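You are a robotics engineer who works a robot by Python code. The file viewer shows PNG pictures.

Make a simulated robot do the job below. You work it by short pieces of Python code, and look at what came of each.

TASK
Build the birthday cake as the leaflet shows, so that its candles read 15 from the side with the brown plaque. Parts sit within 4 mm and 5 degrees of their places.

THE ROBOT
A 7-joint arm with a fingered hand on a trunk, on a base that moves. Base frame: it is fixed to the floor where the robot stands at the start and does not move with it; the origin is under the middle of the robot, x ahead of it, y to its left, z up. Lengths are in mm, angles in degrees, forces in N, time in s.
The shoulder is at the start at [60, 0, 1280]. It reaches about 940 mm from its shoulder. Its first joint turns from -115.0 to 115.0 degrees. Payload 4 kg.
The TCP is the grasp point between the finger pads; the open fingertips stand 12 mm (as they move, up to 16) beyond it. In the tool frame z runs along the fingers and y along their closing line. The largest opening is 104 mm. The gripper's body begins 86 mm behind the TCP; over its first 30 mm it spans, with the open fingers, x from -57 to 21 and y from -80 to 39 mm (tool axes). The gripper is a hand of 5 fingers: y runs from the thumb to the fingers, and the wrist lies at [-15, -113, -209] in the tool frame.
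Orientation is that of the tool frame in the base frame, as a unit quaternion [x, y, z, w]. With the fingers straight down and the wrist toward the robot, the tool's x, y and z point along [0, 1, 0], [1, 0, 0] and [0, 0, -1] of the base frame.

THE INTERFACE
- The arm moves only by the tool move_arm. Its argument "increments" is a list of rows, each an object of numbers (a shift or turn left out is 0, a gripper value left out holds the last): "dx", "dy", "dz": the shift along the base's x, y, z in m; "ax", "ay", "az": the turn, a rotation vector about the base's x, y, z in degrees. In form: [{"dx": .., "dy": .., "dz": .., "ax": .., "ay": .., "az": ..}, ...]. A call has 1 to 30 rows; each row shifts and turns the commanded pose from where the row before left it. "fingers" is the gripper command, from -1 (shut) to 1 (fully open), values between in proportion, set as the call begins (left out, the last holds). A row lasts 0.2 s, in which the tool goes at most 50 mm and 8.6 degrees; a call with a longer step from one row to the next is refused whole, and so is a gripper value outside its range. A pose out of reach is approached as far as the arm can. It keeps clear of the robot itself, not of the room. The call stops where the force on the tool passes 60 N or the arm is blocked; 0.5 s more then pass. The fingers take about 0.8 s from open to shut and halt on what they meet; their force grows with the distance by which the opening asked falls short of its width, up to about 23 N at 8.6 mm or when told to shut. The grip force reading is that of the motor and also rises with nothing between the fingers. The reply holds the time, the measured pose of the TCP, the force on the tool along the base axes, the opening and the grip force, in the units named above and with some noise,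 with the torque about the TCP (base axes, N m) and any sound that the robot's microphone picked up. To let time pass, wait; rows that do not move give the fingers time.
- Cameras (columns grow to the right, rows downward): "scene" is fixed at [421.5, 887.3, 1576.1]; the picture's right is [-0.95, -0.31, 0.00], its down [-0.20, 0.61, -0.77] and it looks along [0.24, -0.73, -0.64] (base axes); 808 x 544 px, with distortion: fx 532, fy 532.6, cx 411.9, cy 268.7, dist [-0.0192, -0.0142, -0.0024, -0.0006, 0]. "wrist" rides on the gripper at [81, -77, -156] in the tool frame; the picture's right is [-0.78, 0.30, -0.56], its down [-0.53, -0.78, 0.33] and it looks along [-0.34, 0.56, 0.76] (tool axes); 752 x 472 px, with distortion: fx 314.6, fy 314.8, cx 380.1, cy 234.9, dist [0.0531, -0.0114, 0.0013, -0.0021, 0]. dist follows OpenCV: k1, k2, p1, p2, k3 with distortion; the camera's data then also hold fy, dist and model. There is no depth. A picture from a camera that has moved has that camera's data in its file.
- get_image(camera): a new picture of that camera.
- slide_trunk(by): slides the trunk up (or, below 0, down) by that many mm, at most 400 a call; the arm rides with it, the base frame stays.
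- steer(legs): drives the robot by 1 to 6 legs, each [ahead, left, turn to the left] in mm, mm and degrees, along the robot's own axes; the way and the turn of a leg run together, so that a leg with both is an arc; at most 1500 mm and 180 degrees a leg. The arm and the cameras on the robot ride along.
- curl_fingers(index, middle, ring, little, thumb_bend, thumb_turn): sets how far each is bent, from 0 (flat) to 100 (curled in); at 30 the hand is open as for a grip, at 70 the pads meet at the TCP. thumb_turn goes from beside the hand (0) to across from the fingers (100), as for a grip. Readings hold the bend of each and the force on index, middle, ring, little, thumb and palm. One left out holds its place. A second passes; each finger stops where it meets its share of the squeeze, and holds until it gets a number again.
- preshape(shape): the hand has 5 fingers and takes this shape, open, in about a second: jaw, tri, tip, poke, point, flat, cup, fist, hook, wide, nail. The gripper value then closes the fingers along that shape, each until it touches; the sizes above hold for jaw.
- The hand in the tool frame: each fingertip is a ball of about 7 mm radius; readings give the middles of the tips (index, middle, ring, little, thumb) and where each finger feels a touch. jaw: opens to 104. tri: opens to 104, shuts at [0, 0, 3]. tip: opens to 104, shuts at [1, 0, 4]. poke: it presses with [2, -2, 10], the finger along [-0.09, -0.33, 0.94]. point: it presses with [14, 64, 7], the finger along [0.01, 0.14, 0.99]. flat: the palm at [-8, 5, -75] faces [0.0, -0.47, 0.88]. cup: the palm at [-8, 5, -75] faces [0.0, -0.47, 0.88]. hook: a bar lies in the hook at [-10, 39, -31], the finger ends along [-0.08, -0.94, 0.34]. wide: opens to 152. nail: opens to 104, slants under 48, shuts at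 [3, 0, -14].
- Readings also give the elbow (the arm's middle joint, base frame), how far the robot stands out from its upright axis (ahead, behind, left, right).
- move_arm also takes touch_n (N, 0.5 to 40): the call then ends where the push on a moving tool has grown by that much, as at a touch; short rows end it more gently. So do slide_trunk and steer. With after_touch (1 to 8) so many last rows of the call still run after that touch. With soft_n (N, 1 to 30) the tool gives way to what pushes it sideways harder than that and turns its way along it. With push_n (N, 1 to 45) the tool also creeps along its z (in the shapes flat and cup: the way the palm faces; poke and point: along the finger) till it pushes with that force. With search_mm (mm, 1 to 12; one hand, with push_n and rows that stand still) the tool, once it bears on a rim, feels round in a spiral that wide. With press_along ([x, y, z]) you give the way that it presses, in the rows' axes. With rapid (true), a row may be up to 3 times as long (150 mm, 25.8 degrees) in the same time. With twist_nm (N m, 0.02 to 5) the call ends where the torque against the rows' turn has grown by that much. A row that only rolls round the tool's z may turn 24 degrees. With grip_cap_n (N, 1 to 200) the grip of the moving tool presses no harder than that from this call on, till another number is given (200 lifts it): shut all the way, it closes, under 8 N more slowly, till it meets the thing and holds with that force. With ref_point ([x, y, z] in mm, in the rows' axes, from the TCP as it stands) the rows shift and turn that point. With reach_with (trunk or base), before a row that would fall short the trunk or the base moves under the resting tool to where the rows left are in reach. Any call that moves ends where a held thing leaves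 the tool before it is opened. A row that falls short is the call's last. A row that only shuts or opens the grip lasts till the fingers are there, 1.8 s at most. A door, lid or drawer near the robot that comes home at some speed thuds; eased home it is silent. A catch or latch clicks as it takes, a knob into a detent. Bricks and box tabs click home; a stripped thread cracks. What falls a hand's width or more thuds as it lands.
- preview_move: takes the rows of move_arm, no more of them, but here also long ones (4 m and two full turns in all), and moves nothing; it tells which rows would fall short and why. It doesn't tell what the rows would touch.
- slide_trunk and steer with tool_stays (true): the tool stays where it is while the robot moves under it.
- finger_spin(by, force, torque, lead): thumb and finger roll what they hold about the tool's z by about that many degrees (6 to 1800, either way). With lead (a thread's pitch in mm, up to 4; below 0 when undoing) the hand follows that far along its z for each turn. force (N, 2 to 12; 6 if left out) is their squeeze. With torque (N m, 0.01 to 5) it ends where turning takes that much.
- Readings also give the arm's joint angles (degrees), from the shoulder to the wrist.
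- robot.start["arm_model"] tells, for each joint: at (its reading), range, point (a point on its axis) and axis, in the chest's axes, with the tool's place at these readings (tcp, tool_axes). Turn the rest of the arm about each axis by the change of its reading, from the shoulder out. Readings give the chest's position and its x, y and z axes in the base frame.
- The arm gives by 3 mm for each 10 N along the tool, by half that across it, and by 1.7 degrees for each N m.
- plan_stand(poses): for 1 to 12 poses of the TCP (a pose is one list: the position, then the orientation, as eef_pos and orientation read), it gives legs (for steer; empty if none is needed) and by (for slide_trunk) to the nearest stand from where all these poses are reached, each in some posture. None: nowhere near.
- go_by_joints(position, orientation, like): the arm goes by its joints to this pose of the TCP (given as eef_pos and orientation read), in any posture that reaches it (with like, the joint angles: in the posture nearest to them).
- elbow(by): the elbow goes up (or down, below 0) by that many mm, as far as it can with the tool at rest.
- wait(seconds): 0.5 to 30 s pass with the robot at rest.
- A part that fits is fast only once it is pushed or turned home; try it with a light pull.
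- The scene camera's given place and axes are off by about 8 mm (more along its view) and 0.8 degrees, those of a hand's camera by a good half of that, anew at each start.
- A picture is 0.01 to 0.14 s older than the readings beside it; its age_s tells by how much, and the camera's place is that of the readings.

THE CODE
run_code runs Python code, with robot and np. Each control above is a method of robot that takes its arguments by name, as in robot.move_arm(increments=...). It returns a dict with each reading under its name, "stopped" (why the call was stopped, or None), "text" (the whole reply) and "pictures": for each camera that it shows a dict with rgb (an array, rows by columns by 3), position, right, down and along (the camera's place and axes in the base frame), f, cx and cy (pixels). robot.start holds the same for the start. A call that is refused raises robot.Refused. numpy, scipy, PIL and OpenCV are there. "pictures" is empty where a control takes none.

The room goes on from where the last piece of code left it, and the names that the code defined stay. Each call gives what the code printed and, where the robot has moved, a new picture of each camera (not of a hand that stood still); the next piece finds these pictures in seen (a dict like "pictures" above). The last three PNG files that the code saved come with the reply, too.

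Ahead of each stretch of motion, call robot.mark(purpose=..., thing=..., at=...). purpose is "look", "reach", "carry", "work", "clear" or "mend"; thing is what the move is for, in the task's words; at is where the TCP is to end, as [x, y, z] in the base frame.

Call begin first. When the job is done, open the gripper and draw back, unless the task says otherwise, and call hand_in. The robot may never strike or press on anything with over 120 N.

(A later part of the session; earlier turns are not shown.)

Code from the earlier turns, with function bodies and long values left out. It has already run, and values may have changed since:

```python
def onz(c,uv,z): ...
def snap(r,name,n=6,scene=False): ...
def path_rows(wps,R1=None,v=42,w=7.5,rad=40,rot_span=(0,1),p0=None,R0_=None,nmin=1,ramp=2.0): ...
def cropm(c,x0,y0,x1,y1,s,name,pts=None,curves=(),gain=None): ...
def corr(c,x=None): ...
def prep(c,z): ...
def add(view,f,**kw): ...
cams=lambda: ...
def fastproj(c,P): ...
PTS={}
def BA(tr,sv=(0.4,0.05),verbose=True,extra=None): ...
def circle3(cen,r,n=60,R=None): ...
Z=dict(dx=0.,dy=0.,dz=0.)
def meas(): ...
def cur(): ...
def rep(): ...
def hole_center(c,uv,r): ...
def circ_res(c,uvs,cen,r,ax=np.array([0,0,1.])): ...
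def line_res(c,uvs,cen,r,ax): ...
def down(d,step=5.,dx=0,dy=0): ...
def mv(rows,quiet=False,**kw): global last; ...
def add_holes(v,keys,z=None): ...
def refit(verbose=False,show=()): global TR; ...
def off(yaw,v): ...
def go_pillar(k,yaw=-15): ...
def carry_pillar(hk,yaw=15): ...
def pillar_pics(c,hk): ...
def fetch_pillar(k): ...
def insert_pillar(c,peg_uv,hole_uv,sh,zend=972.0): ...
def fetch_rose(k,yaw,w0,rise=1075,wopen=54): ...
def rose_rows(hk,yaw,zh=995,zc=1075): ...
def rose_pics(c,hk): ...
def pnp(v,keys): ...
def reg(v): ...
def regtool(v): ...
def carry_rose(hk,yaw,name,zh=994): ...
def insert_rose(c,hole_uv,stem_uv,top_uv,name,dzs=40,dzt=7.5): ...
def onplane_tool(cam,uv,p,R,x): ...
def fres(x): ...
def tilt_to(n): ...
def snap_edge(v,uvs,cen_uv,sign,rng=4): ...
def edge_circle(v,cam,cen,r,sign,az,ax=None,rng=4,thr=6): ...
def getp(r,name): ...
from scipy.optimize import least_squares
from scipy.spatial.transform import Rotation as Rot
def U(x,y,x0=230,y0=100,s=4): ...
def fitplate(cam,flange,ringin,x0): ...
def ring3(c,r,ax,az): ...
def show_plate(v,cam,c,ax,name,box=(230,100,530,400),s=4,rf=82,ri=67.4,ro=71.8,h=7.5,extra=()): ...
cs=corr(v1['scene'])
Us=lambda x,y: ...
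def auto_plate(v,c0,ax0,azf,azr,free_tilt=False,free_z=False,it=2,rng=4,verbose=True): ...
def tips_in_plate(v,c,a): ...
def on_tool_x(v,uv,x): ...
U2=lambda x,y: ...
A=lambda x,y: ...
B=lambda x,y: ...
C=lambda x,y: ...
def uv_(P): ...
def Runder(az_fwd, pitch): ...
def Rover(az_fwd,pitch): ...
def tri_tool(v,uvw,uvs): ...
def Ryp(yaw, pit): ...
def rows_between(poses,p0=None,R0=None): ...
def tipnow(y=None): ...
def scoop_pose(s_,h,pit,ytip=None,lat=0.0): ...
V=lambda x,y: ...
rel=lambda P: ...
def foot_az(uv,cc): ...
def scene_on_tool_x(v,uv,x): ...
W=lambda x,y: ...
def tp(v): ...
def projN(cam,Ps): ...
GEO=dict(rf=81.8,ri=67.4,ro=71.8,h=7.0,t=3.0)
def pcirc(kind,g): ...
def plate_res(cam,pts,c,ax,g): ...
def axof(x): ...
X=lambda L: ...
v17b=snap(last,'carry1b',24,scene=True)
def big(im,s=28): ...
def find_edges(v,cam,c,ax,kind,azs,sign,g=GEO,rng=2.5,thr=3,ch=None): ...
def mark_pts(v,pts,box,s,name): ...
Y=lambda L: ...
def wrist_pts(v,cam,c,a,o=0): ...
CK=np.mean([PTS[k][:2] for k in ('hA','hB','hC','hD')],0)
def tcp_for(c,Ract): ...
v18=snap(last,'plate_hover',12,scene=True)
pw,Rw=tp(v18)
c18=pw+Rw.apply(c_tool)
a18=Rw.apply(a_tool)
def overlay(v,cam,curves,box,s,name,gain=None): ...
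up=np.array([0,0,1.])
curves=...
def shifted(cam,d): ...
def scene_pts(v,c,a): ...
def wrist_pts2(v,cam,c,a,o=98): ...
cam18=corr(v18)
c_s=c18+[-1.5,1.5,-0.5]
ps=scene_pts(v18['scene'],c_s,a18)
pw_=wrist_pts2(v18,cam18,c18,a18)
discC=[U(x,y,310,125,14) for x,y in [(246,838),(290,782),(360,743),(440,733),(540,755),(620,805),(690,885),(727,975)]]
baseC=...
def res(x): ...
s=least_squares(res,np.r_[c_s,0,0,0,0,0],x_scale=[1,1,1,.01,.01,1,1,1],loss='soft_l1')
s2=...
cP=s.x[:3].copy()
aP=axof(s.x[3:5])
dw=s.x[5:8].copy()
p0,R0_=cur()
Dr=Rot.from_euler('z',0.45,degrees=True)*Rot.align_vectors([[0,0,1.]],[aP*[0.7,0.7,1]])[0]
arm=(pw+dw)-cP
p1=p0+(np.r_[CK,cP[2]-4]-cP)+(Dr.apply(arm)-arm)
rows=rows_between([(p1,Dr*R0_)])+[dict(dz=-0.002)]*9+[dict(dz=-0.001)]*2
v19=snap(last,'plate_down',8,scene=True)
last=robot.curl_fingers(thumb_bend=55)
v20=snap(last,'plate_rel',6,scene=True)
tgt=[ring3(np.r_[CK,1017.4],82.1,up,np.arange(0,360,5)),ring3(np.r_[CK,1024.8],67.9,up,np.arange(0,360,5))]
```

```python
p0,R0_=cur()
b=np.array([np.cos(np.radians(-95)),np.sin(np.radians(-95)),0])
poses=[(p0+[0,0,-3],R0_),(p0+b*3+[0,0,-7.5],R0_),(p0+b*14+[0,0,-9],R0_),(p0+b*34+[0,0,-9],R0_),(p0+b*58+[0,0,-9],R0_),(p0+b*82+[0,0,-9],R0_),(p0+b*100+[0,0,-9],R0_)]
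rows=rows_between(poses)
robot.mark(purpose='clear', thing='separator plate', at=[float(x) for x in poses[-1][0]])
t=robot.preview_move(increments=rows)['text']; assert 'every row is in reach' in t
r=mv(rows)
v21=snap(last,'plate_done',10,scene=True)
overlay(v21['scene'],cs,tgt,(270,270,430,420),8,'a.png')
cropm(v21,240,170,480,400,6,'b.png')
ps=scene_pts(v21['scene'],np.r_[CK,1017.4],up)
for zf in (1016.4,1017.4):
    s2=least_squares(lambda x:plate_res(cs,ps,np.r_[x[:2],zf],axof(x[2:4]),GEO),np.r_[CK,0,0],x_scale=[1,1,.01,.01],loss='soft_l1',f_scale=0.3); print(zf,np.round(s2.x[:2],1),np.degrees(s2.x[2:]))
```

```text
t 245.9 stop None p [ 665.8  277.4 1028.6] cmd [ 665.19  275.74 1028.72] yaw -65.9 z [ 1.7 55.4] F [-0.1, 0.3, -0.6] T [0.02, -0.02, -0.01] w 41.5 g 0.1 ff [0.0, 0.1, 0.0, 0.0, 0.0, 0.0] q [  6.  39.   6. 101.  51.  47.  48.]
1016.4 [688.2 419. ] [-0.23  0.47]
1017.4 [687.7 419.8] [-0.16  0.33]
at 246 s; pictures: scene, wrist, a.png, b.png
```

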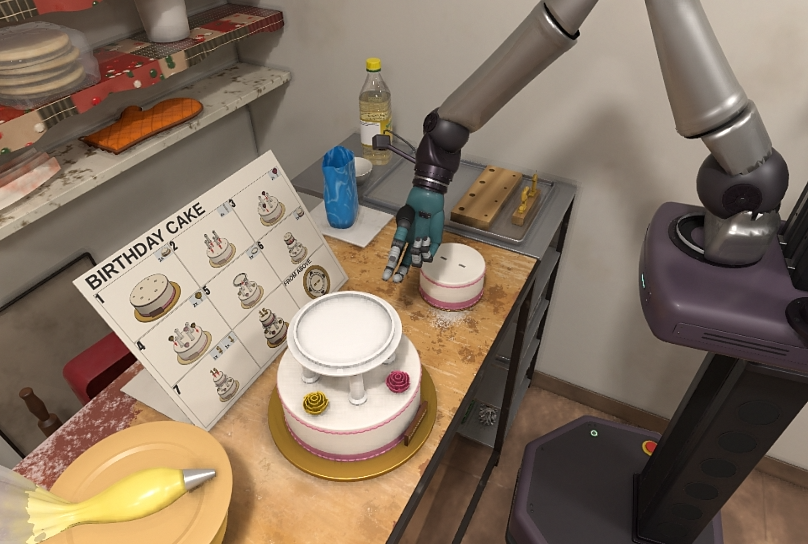

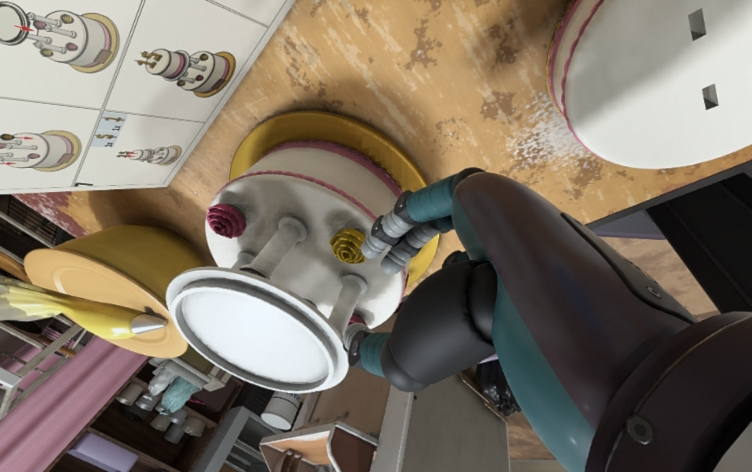

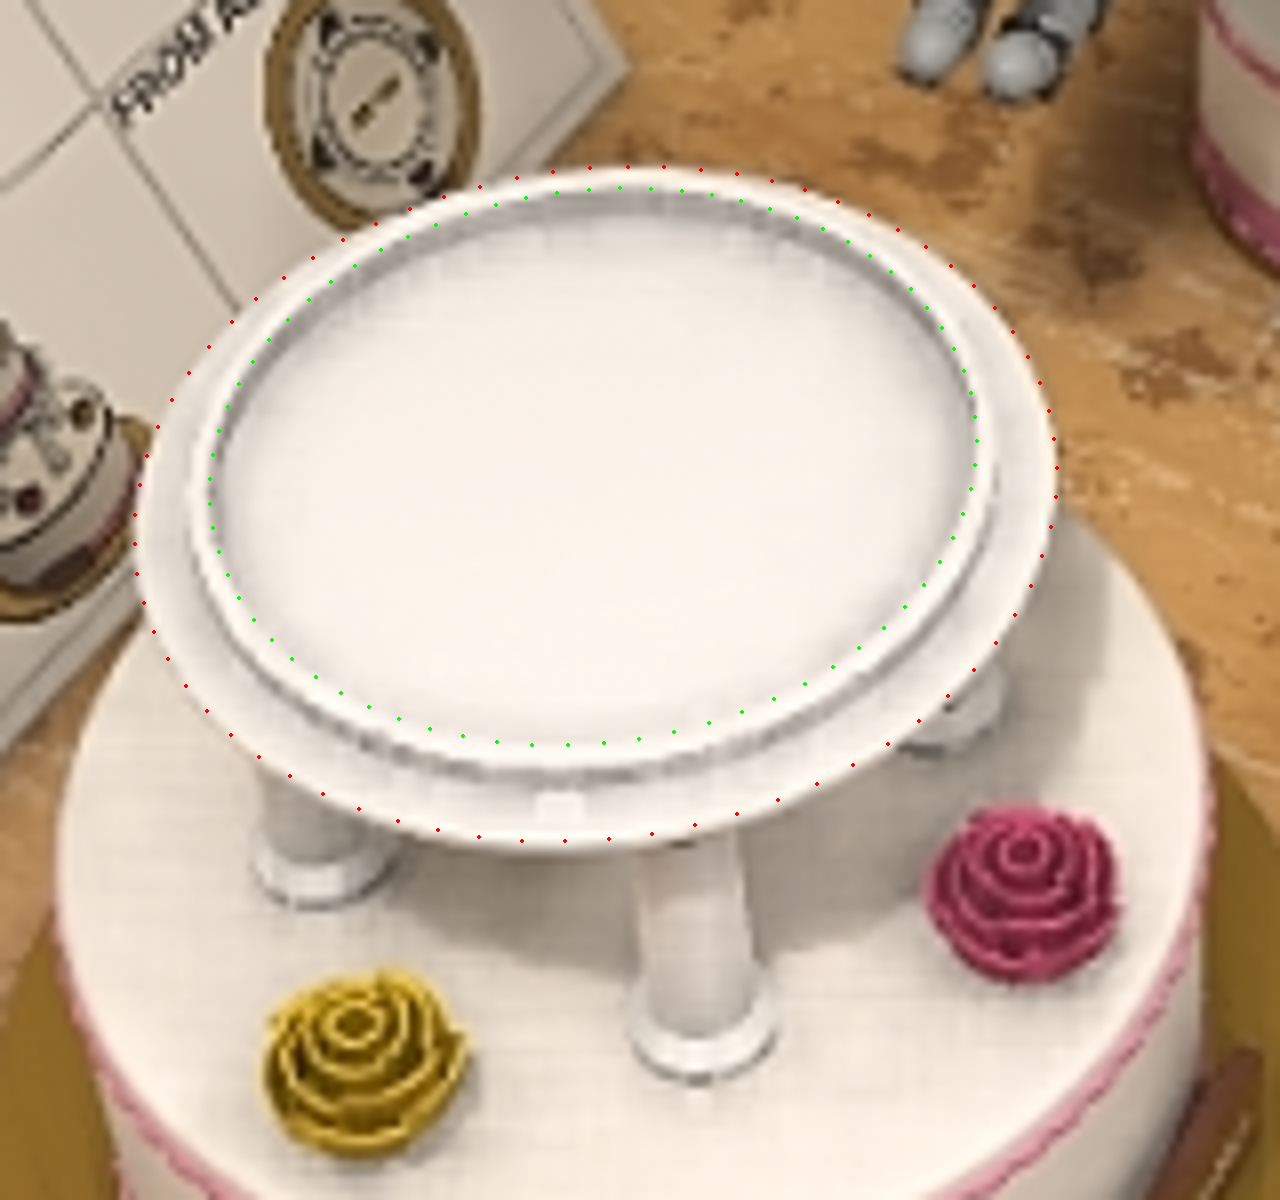

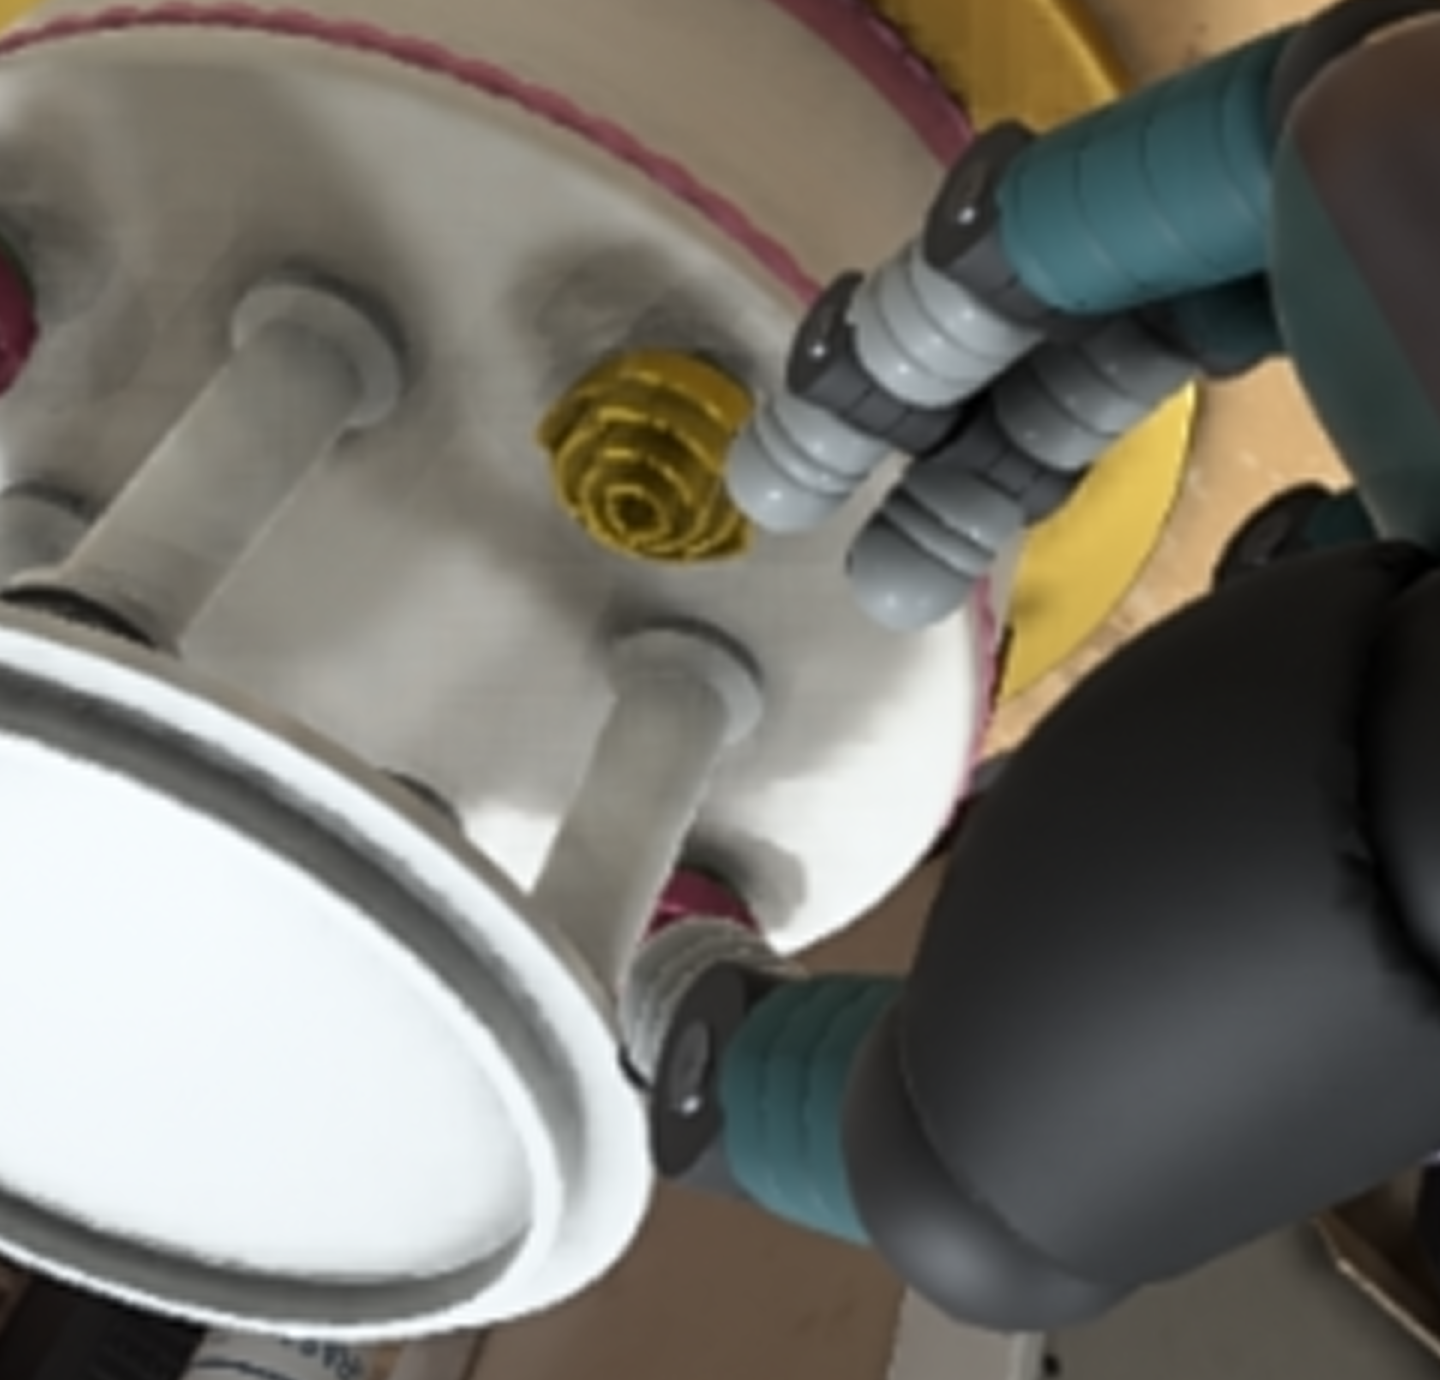

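```python
TC=np.array([608.9,96.5])
A5=np.arange(0,360,6)
tcv=[ring3(np.r_[TC,911],63,up,A5),ring3(np.r_[TC,840.5],66,up,A5)]
overlay(v17b,corr(v17b),tcv,(520,90,740,270),6,'a.png')
overlay(v17b['scene'],cs,tcv,(410,235,495,320),14,'b.png')
overlay(v21,corr(v21),tcv,(520,0,752,190),6,'c.png')
```

```text
at 246 s; pictures: a.png, b.png, c.png
```

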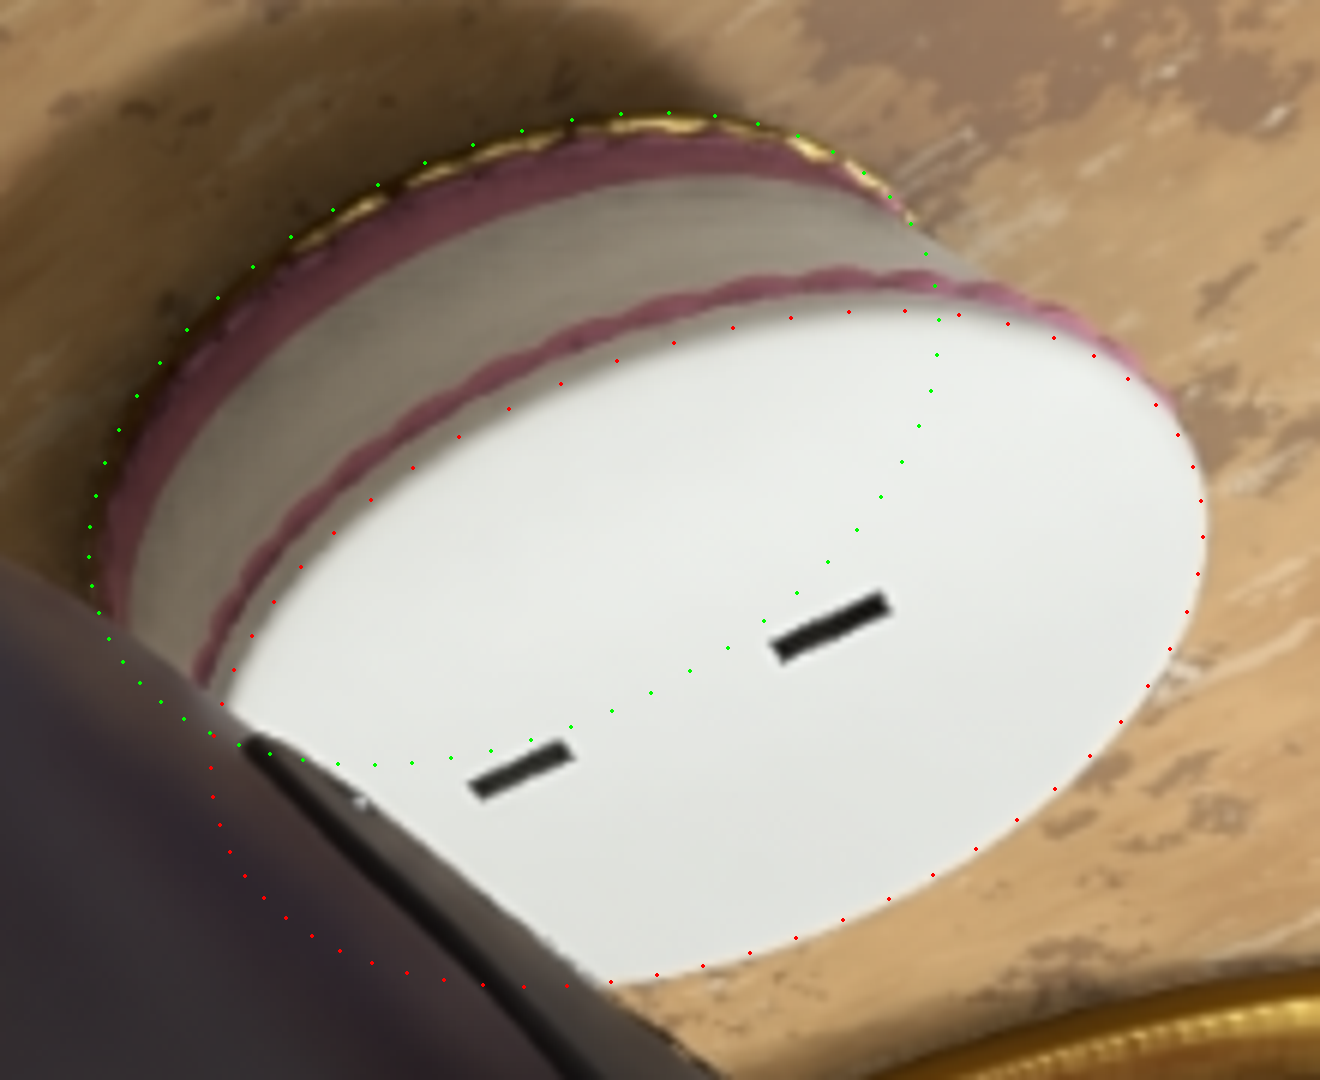

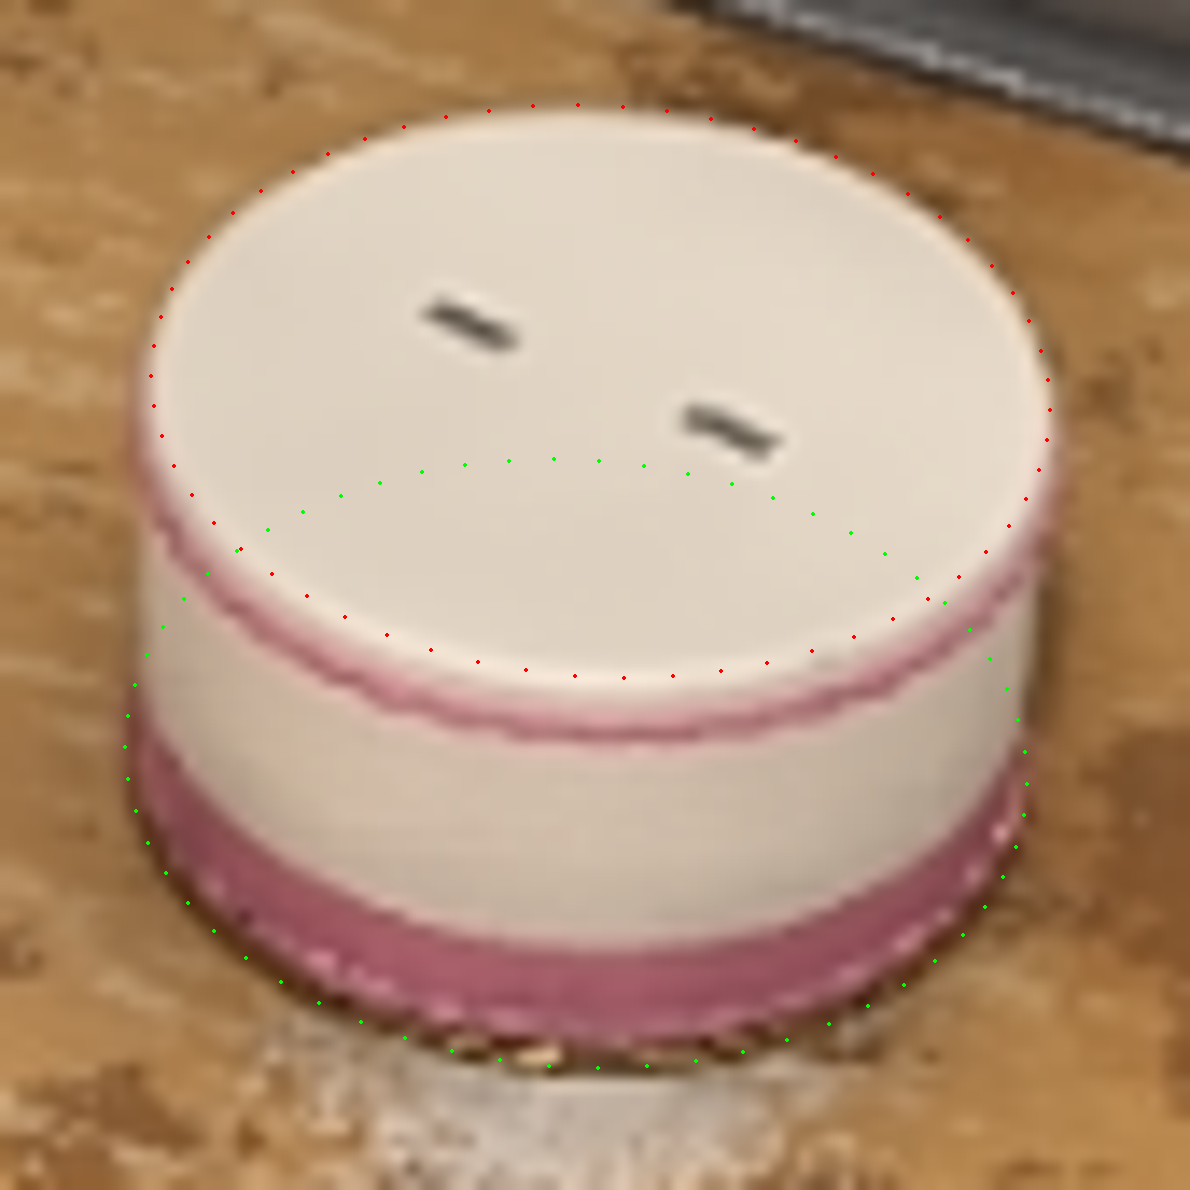

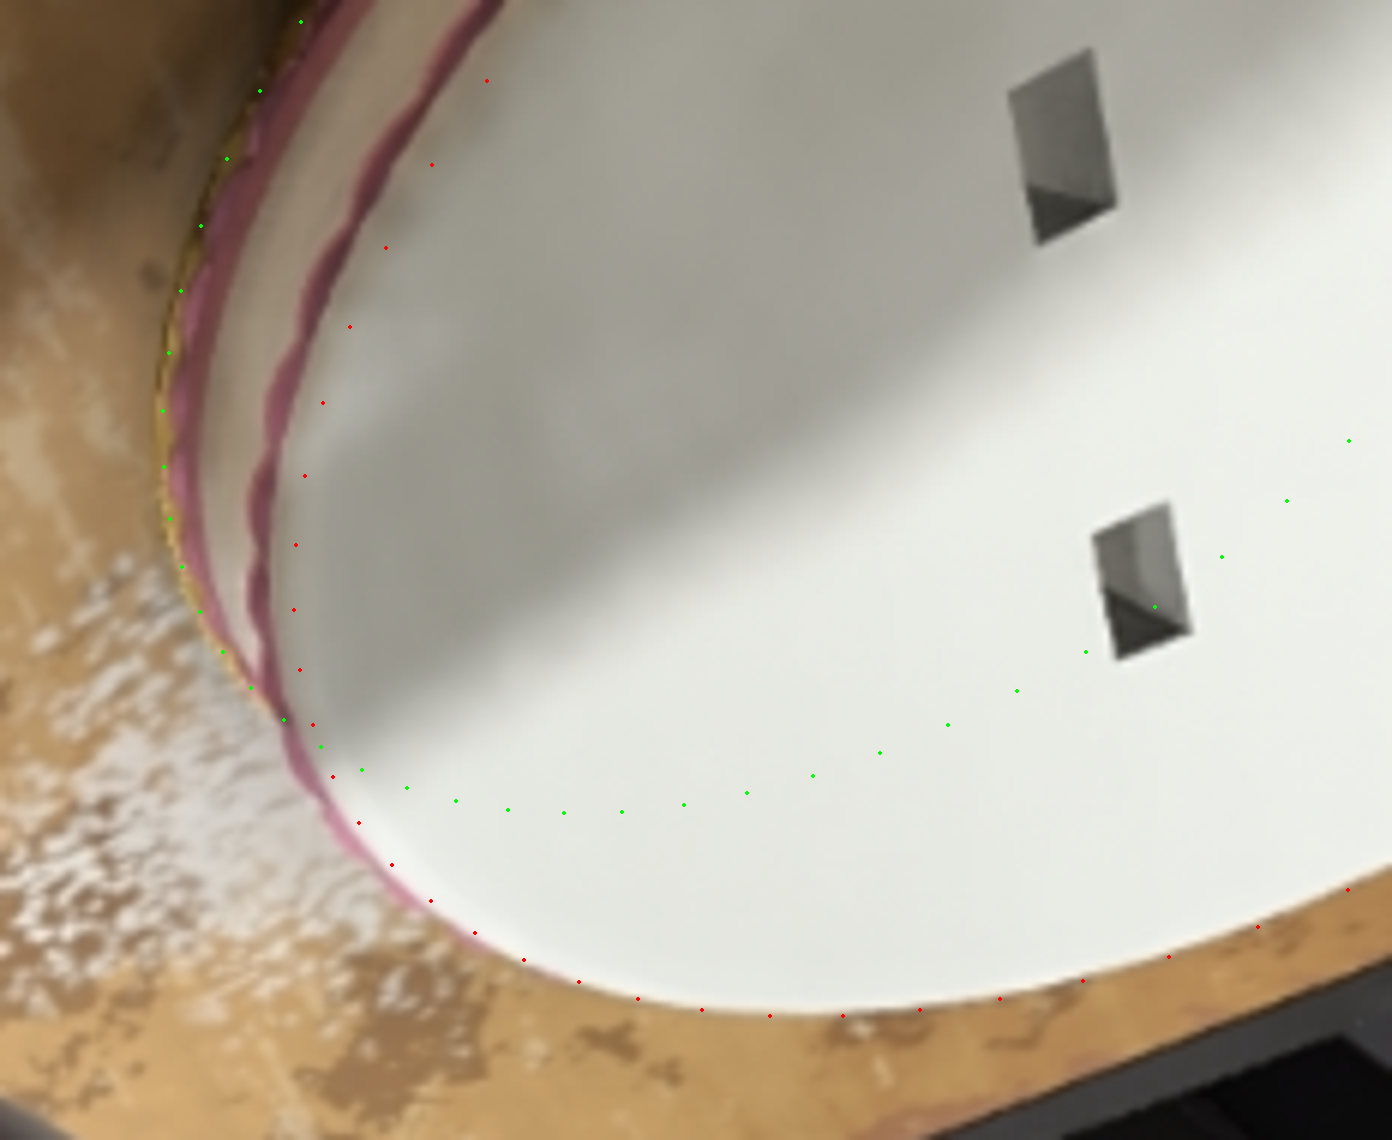

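```python
YAW_T=-40
def Rt(yaw,tilt): return Ryp(yaw,tilt)      # fingers side down by tilt
RT=Rt(YAW_T,5)
ctool_t=np.array([-5,16,-7.0])
pG=np.r_[TC,911]-RT.apply(ctool_t)
pH=pG+[0,0,42]
robot.mark(purpose='reach', thing='top tier', at=[float(x) for x in pG])
p0,R0_=cur()
rows=path_rows([np.array([645,205,1015.]),pH+[0,6,22],pH],R1=RT,v=26,w=7.5,rad=40,rot_span=(0,0.95))
t=robot.preview_move(increments=rows)['text']; print(len(rows),t[:200]); assert 'every row is in reach' in t
r=mv(rows,fingers=1.0)
print(last['fingertips'],last['bend'],last['elbow'])
last=robot.curl_fingers(index=8,middle=8,ring=8,little=8); rep()
print(last['fingertips'],last['bend'])
v22=snap(last,'tier_hover',8,scene=True)
overlay(v22,corr(v22),tcv,(150,60,620,472),3,'a.png')
cropm(v22['scene'],390,170,520,320,9,'b.png')
```

```text
14 every row is in reach
fingertips at the last pose, as now bent (base frame): [[627.0, 102.0, 940.0], [614.0, 90.0, 940.0], [582.0, 94.0, 1003.0], [575.0, 86.0, 1010.0], [578.0, 128.0, 948.0]]
t 249.1 stop None p [599.5 111.5 948.6] cmd [599.44 110.97 947.42] yaw -39.7 z [-4.3  3.2] F [0.3, 1.0, -0.6] T [0.01, 0.02, -0.04] w 95.6 g 0.0 ff [0.1, 0.0, 0.1, 0.0, 0.1, 0.0] q [-42.  39. -40. 123. -10.   5.  63.]
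[[8.4, 57.7, 2.7], [-8.3, 58.8, 3.7], [-24.9, -7.5, -54.9], [-36.2, -8.2, -62.0], [-0.1, -59.8, -0.1]] [32.0, 30.0, 95.0, 96.0, 34.0, 97.0] [348.8, 264.5, 1455.6]
t 250.6 stop None p [599.3 111.6 948.3] cmd [599.44 110.97 947.42] yaw -39.8 z [-4.3  3.2] F [-0.2, -0.9, -0.1] T [-0.01, 0.03, -0.02] w 133.6 g 0.1 ff [0.0, 0.0, 0.0, 0.1, 0.1, 0.1] q [-42.  39. -40. 123. -10.   5.  63.]
   | mean force: [0.23, 0.13, 0.03]
[[10.4, 87.1, -14.9], [-10.8, 88.5, -6.8], [-26.9, 1.8, -31.3], [-39.2, -1.4, -39.5], [-0.1, -59.8, -0.1]] [9.0, 12.0, 81.0, 82.0, 33.0, 97.0]
at 251 s; pictures: scene, wrist, a.png, b.png
```

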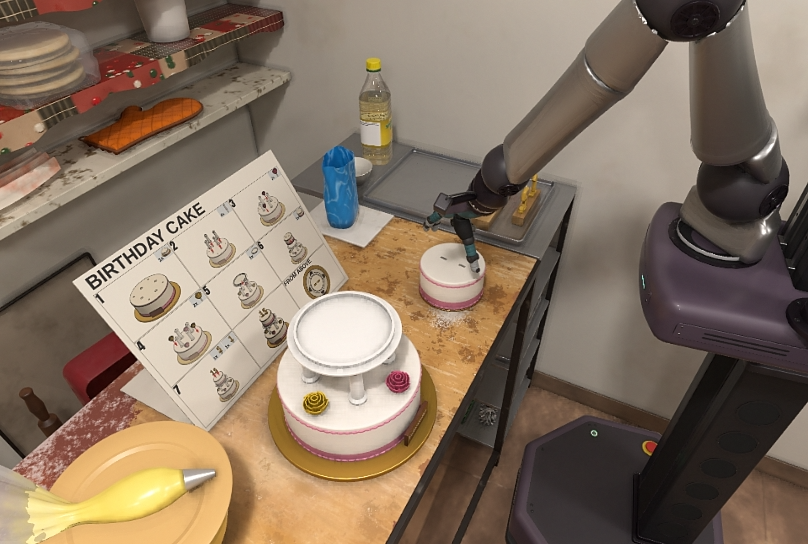

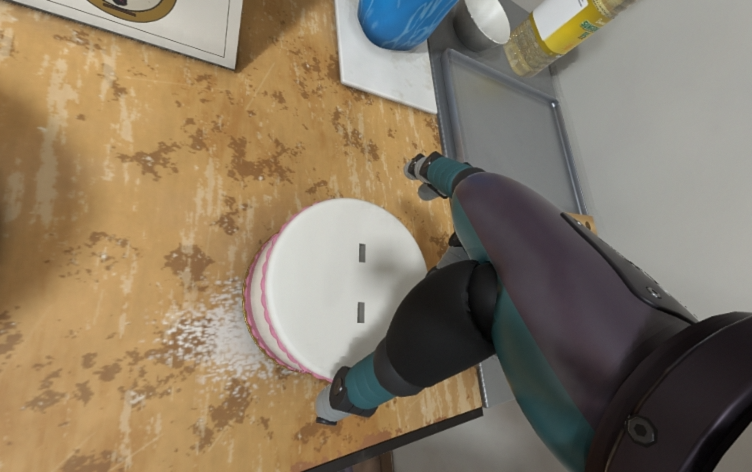

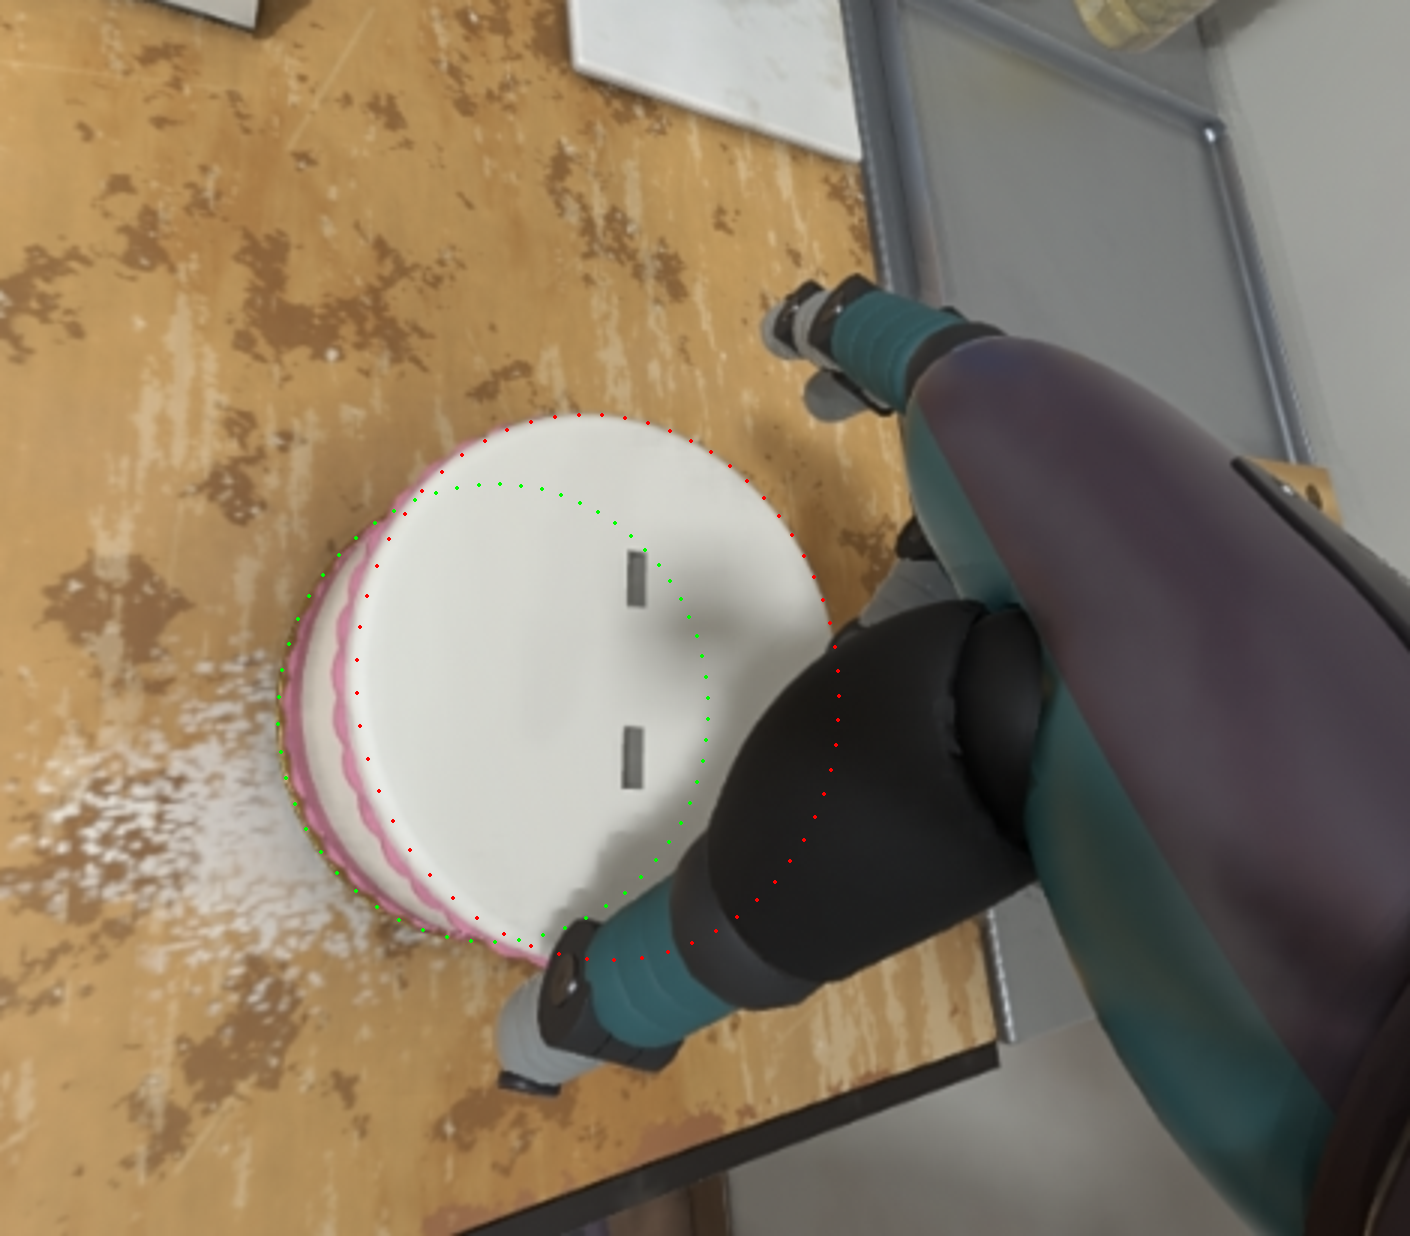

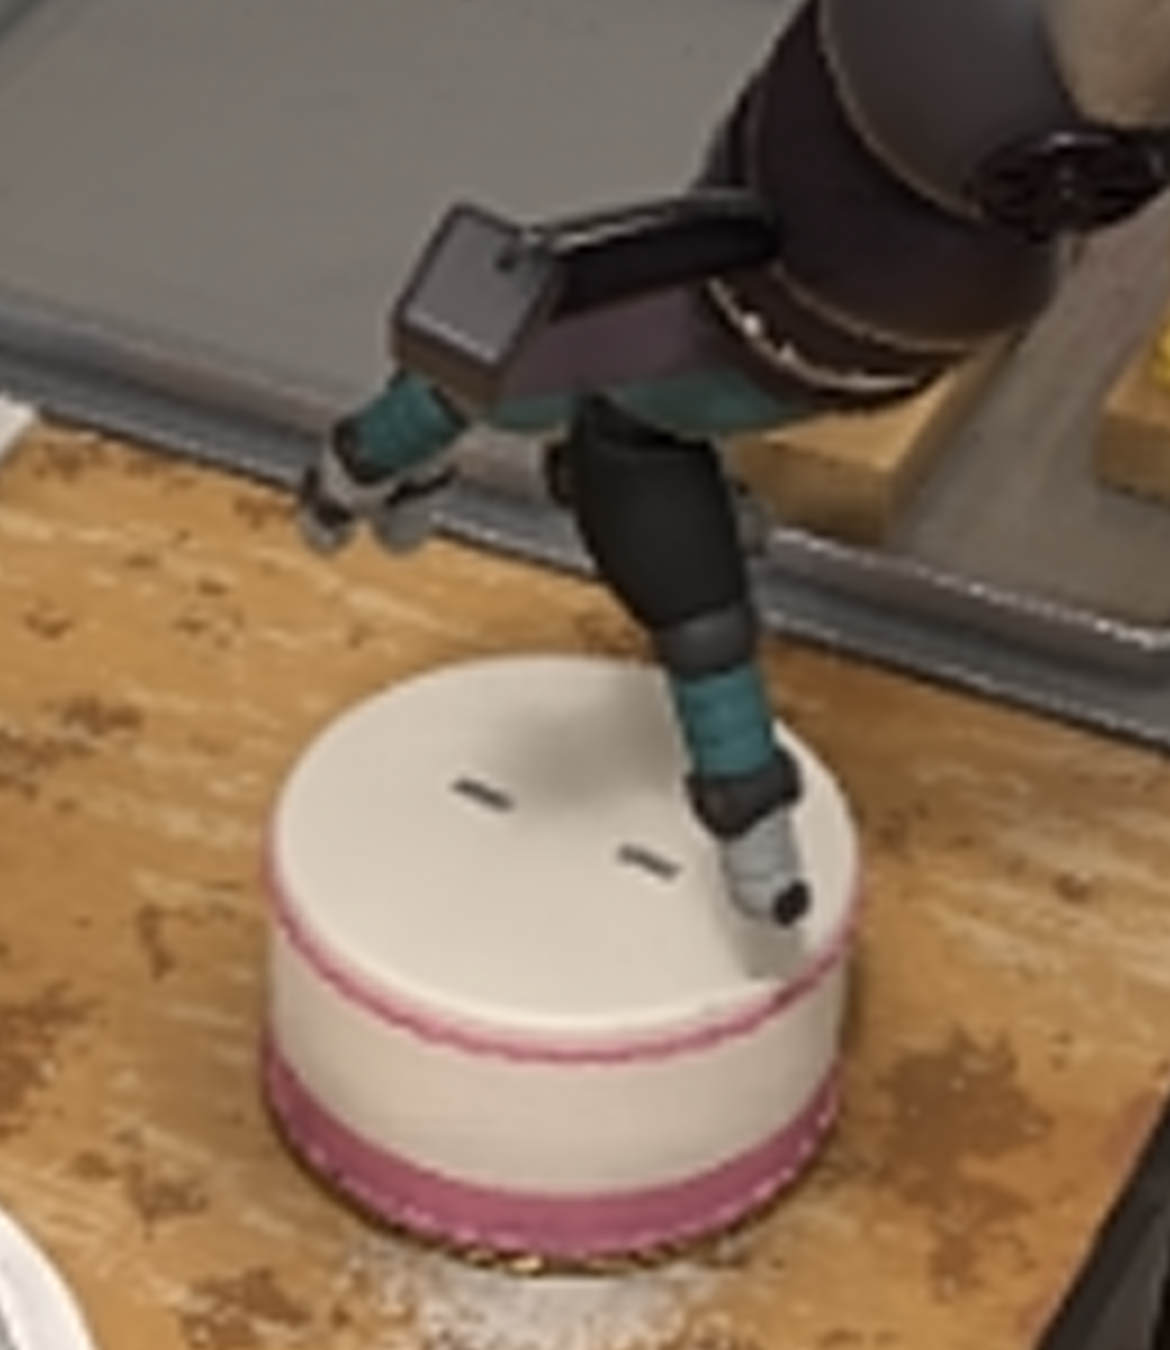

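```python
print(last['text'])
print(v22['st'])
T=lambda x,y:U(x,y,150,60,3); S=lambda x,y:U(x,y,390,170,9)
for nm,a,b in (('i tip',(788,330),(328,528)),('i DIP',(788,312),(312,492)),('i PIP',(826,318),(345,440)),('t tip',(540,1048),(770,893)),('t IP',(565,975),(712,800)),('t MCP',(740,930),(703,650))):
    print(nm,tri_tool(v22,T(*a),S(*b)))
cropm(v22,290,130,500,440,5,'a.png',gain=(0,200))
```

```text
time: 250.6
eef_pos: [599.3, 111.6, 948.3]
orientation: [0.904, 0.424, -0.022, -0.041]
ft_force: [-0.2, -0.9, -0.1]
mean force: [0.23, 0.13, 0.03]
ft_torque: [-0.01, 0.03, -0.02]
gripper_width: 133.6
gripper_force: 0.1
shape: fingers
bend: [9.0, 12.0, 81.0, 82.0, 33.0, 97.0]
finger forces: [0.0, 0.0, 0.0, 0.1, 0.1, 0.1]
fingertips: [[10.4, 87.1, -14.9], [-10.8, 88.5, -6.8], [-26.9, 1.8, -31.3], [-39.2, -1.4, -39.5], [-0.1, -59.8, -0.1]]
joint angles: [-42.3, 39.1, -40.2, 122.8, -9.7, 5.4, 62.6]
elbow: [348.8, 264.5, 1455.6]
trunk travel left (down, up): [-765.0, 225.0]
robot x, y, heading: [126.8, 116.1, 0.3]
stands out: [559.0, 276.0, 276.0, 276.0]
chest position: [129.2, 115.1, 1185.9]
chest axes: [[1.0, 0.0, -0.0012], [0.0, 1.0, -0.0011], [0.0012, 0.0011, 1.0]]
{'p': array([599.3, 111.6, 948.3]), 'R': Rotation.from_matrix(array([[ 0.64,  0.77, -0.07],
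                            [ 0.77, -0.64,  0.06],
                            [-0.01, -0.09, -1.  ]])), 'tips': array([[ 10.4,  87.1, -14.9],
       [-10.8,  88.5,  -6.8],
       [-26.9,   1.8, -31.3],
       [-39.2,  -1.4, -39.5],
       [ -0.1, -59.8,  -0.1]]), 'w': 133.6}
i tip (array([  9.2,  91.9, -11.6]), np.float64(1.4))
i DIP (array([ 17.9,  78.2, -27.2]), np.float64(2.8))
i PIP (array([ 20.5,  57.2, -49.4]), np.float64(4.9))
t tip (array([ -0.5, -60.9,   3.2]), np.float64(1.6))
t IP (array([ 10.4, -53.4, -19. ]), np.float64(0.1))
t MCP (array([  4.4, -45. , -49.6]), np.float64(2.4))
at 251 s; pictures: a.png
```

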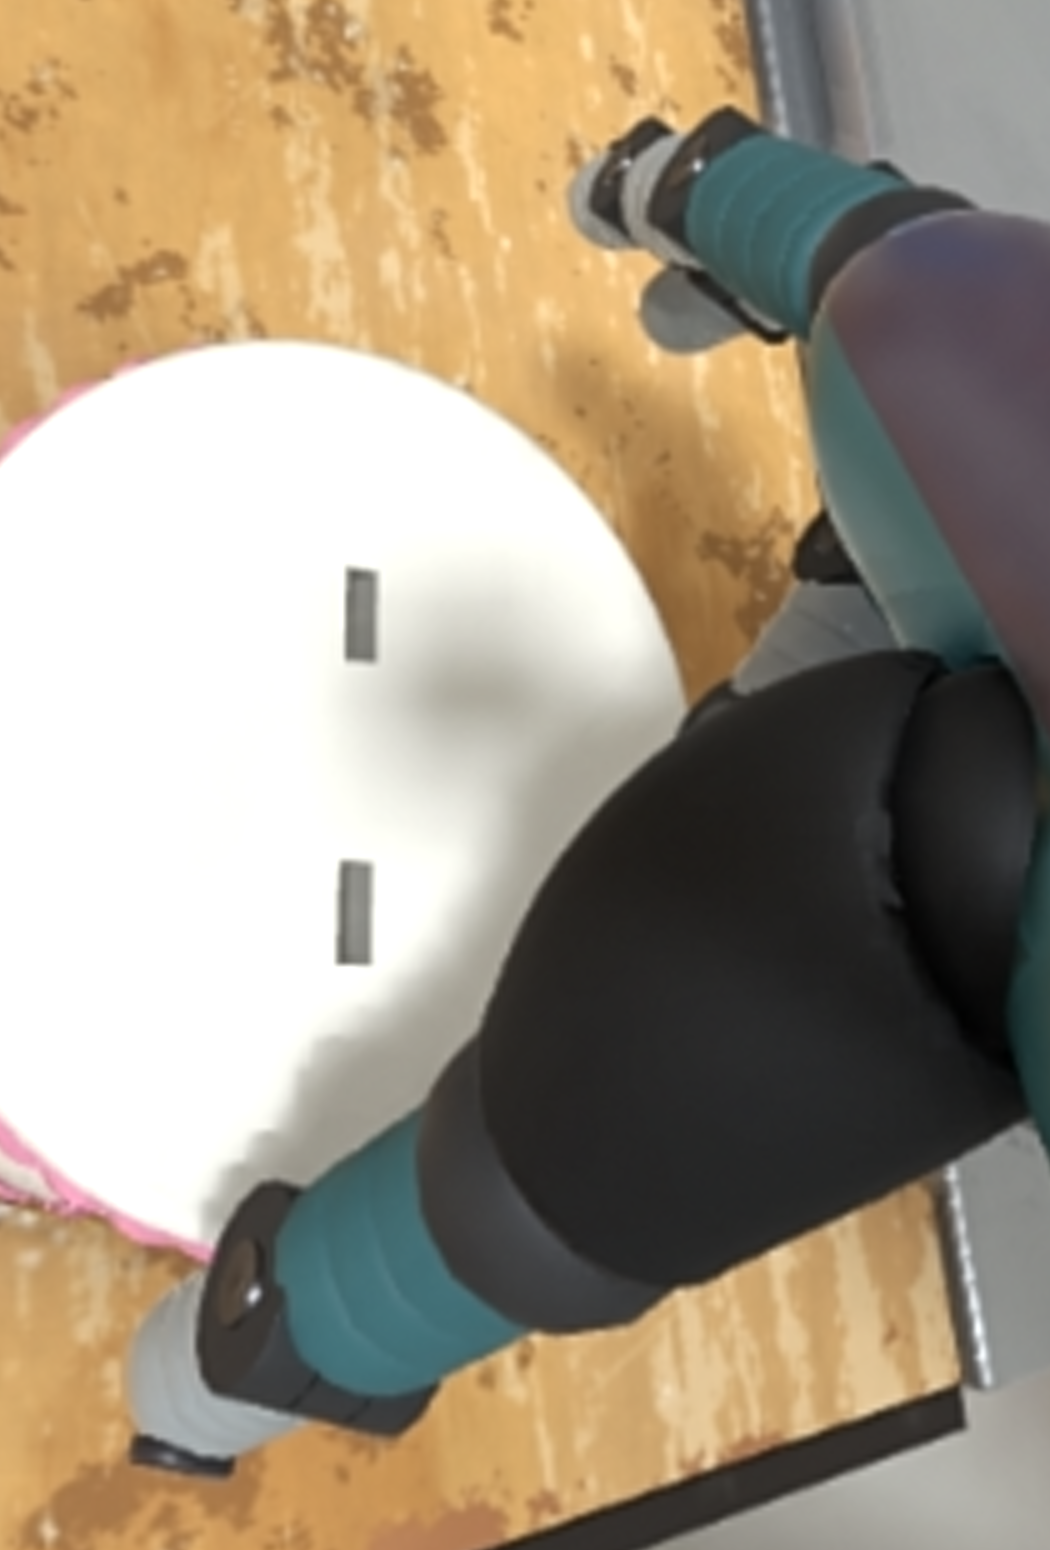

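```python
last=robot.preshape(shape='wide'); rep()
print(last['fingertips'],last['bend'])
v23=snap(last,'tier_wide',6,scene=True)
# tier centre as the wrist camera sees it now
cam=corr(v23)
def slot_centers(v,cam,guess,z):
    out=[]
    img=np.asarray(v['rgb'],float).mean(2)
    for g in guess:
        u=projN(cam,[g])[0]; x0,y0=int(round(u[0])),int(round(u[1])); w=18
        sub=img[y0-w:y0+w+1,x0-w:x0+w+1]; bg=np.median(sub); lo=sub.min()
        m=sub<(bg-0.35*(bg-lo))
        from scipy.ndimage import label
        lab,n=label(m); k=lab[np.unravel_index(np.argmin(np.where(m,(np.indices(m.shape)[0]-w)**2+(np.indices(m.shape)[1]-w)**2,1e9)),m.shape)]
        yy,xx=np.nonzero(lab==k)
        P=np.array([onz(cam,np.array([x+x0-w,y+y0-w],float),z) for x,y in zip(xx,yy)]); out.append(P.mean(0))
    return np.array(out)
sl=slot_centers(v23,cam,[PTS['s1'],PTS['s2']],911); print(sl,sl.mean(0),np.degrees(np.arctan2(*(sl[0]-sl[1])[1::-1])),np.linalg.norm(sl[0]-sl[1]))
cropm(v23['scene'],390,170,520,320,8,'b.png')
```

```text
t 251.5 stop None p [599.3 111.6 948.3] cmd [599.44 110.97 947.42] yaw -39.8 z [-4.3  3.2] F [-0.2, 0.0, 0.2] T [0.0, 0.04, 0.02] w 151.3 g 0.0 ff [0.1, 0.0, 0.0, 0.1, 0.0, 0.0] q [-42.  39. -40. 123. -10.   5.  63.]
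[[6.3, 83.1, -14.5], [-10.5, 85.2, -13.3], [-27.9, 74.2, -12.1], [-43.4, 73.0, -31.2], [1.0, -83.4, -13.5]] [14.0, 15.0, 19.0, 10.0, 0.0, 100.0]
[[628.98  90.35 911.  ]
 [588.52 101.83 911.  ]] [608.75  96.09 911.  ] -15.843607792166729 42.06187830402764
at 251 s; pictures: scene, wrist, b.png
```

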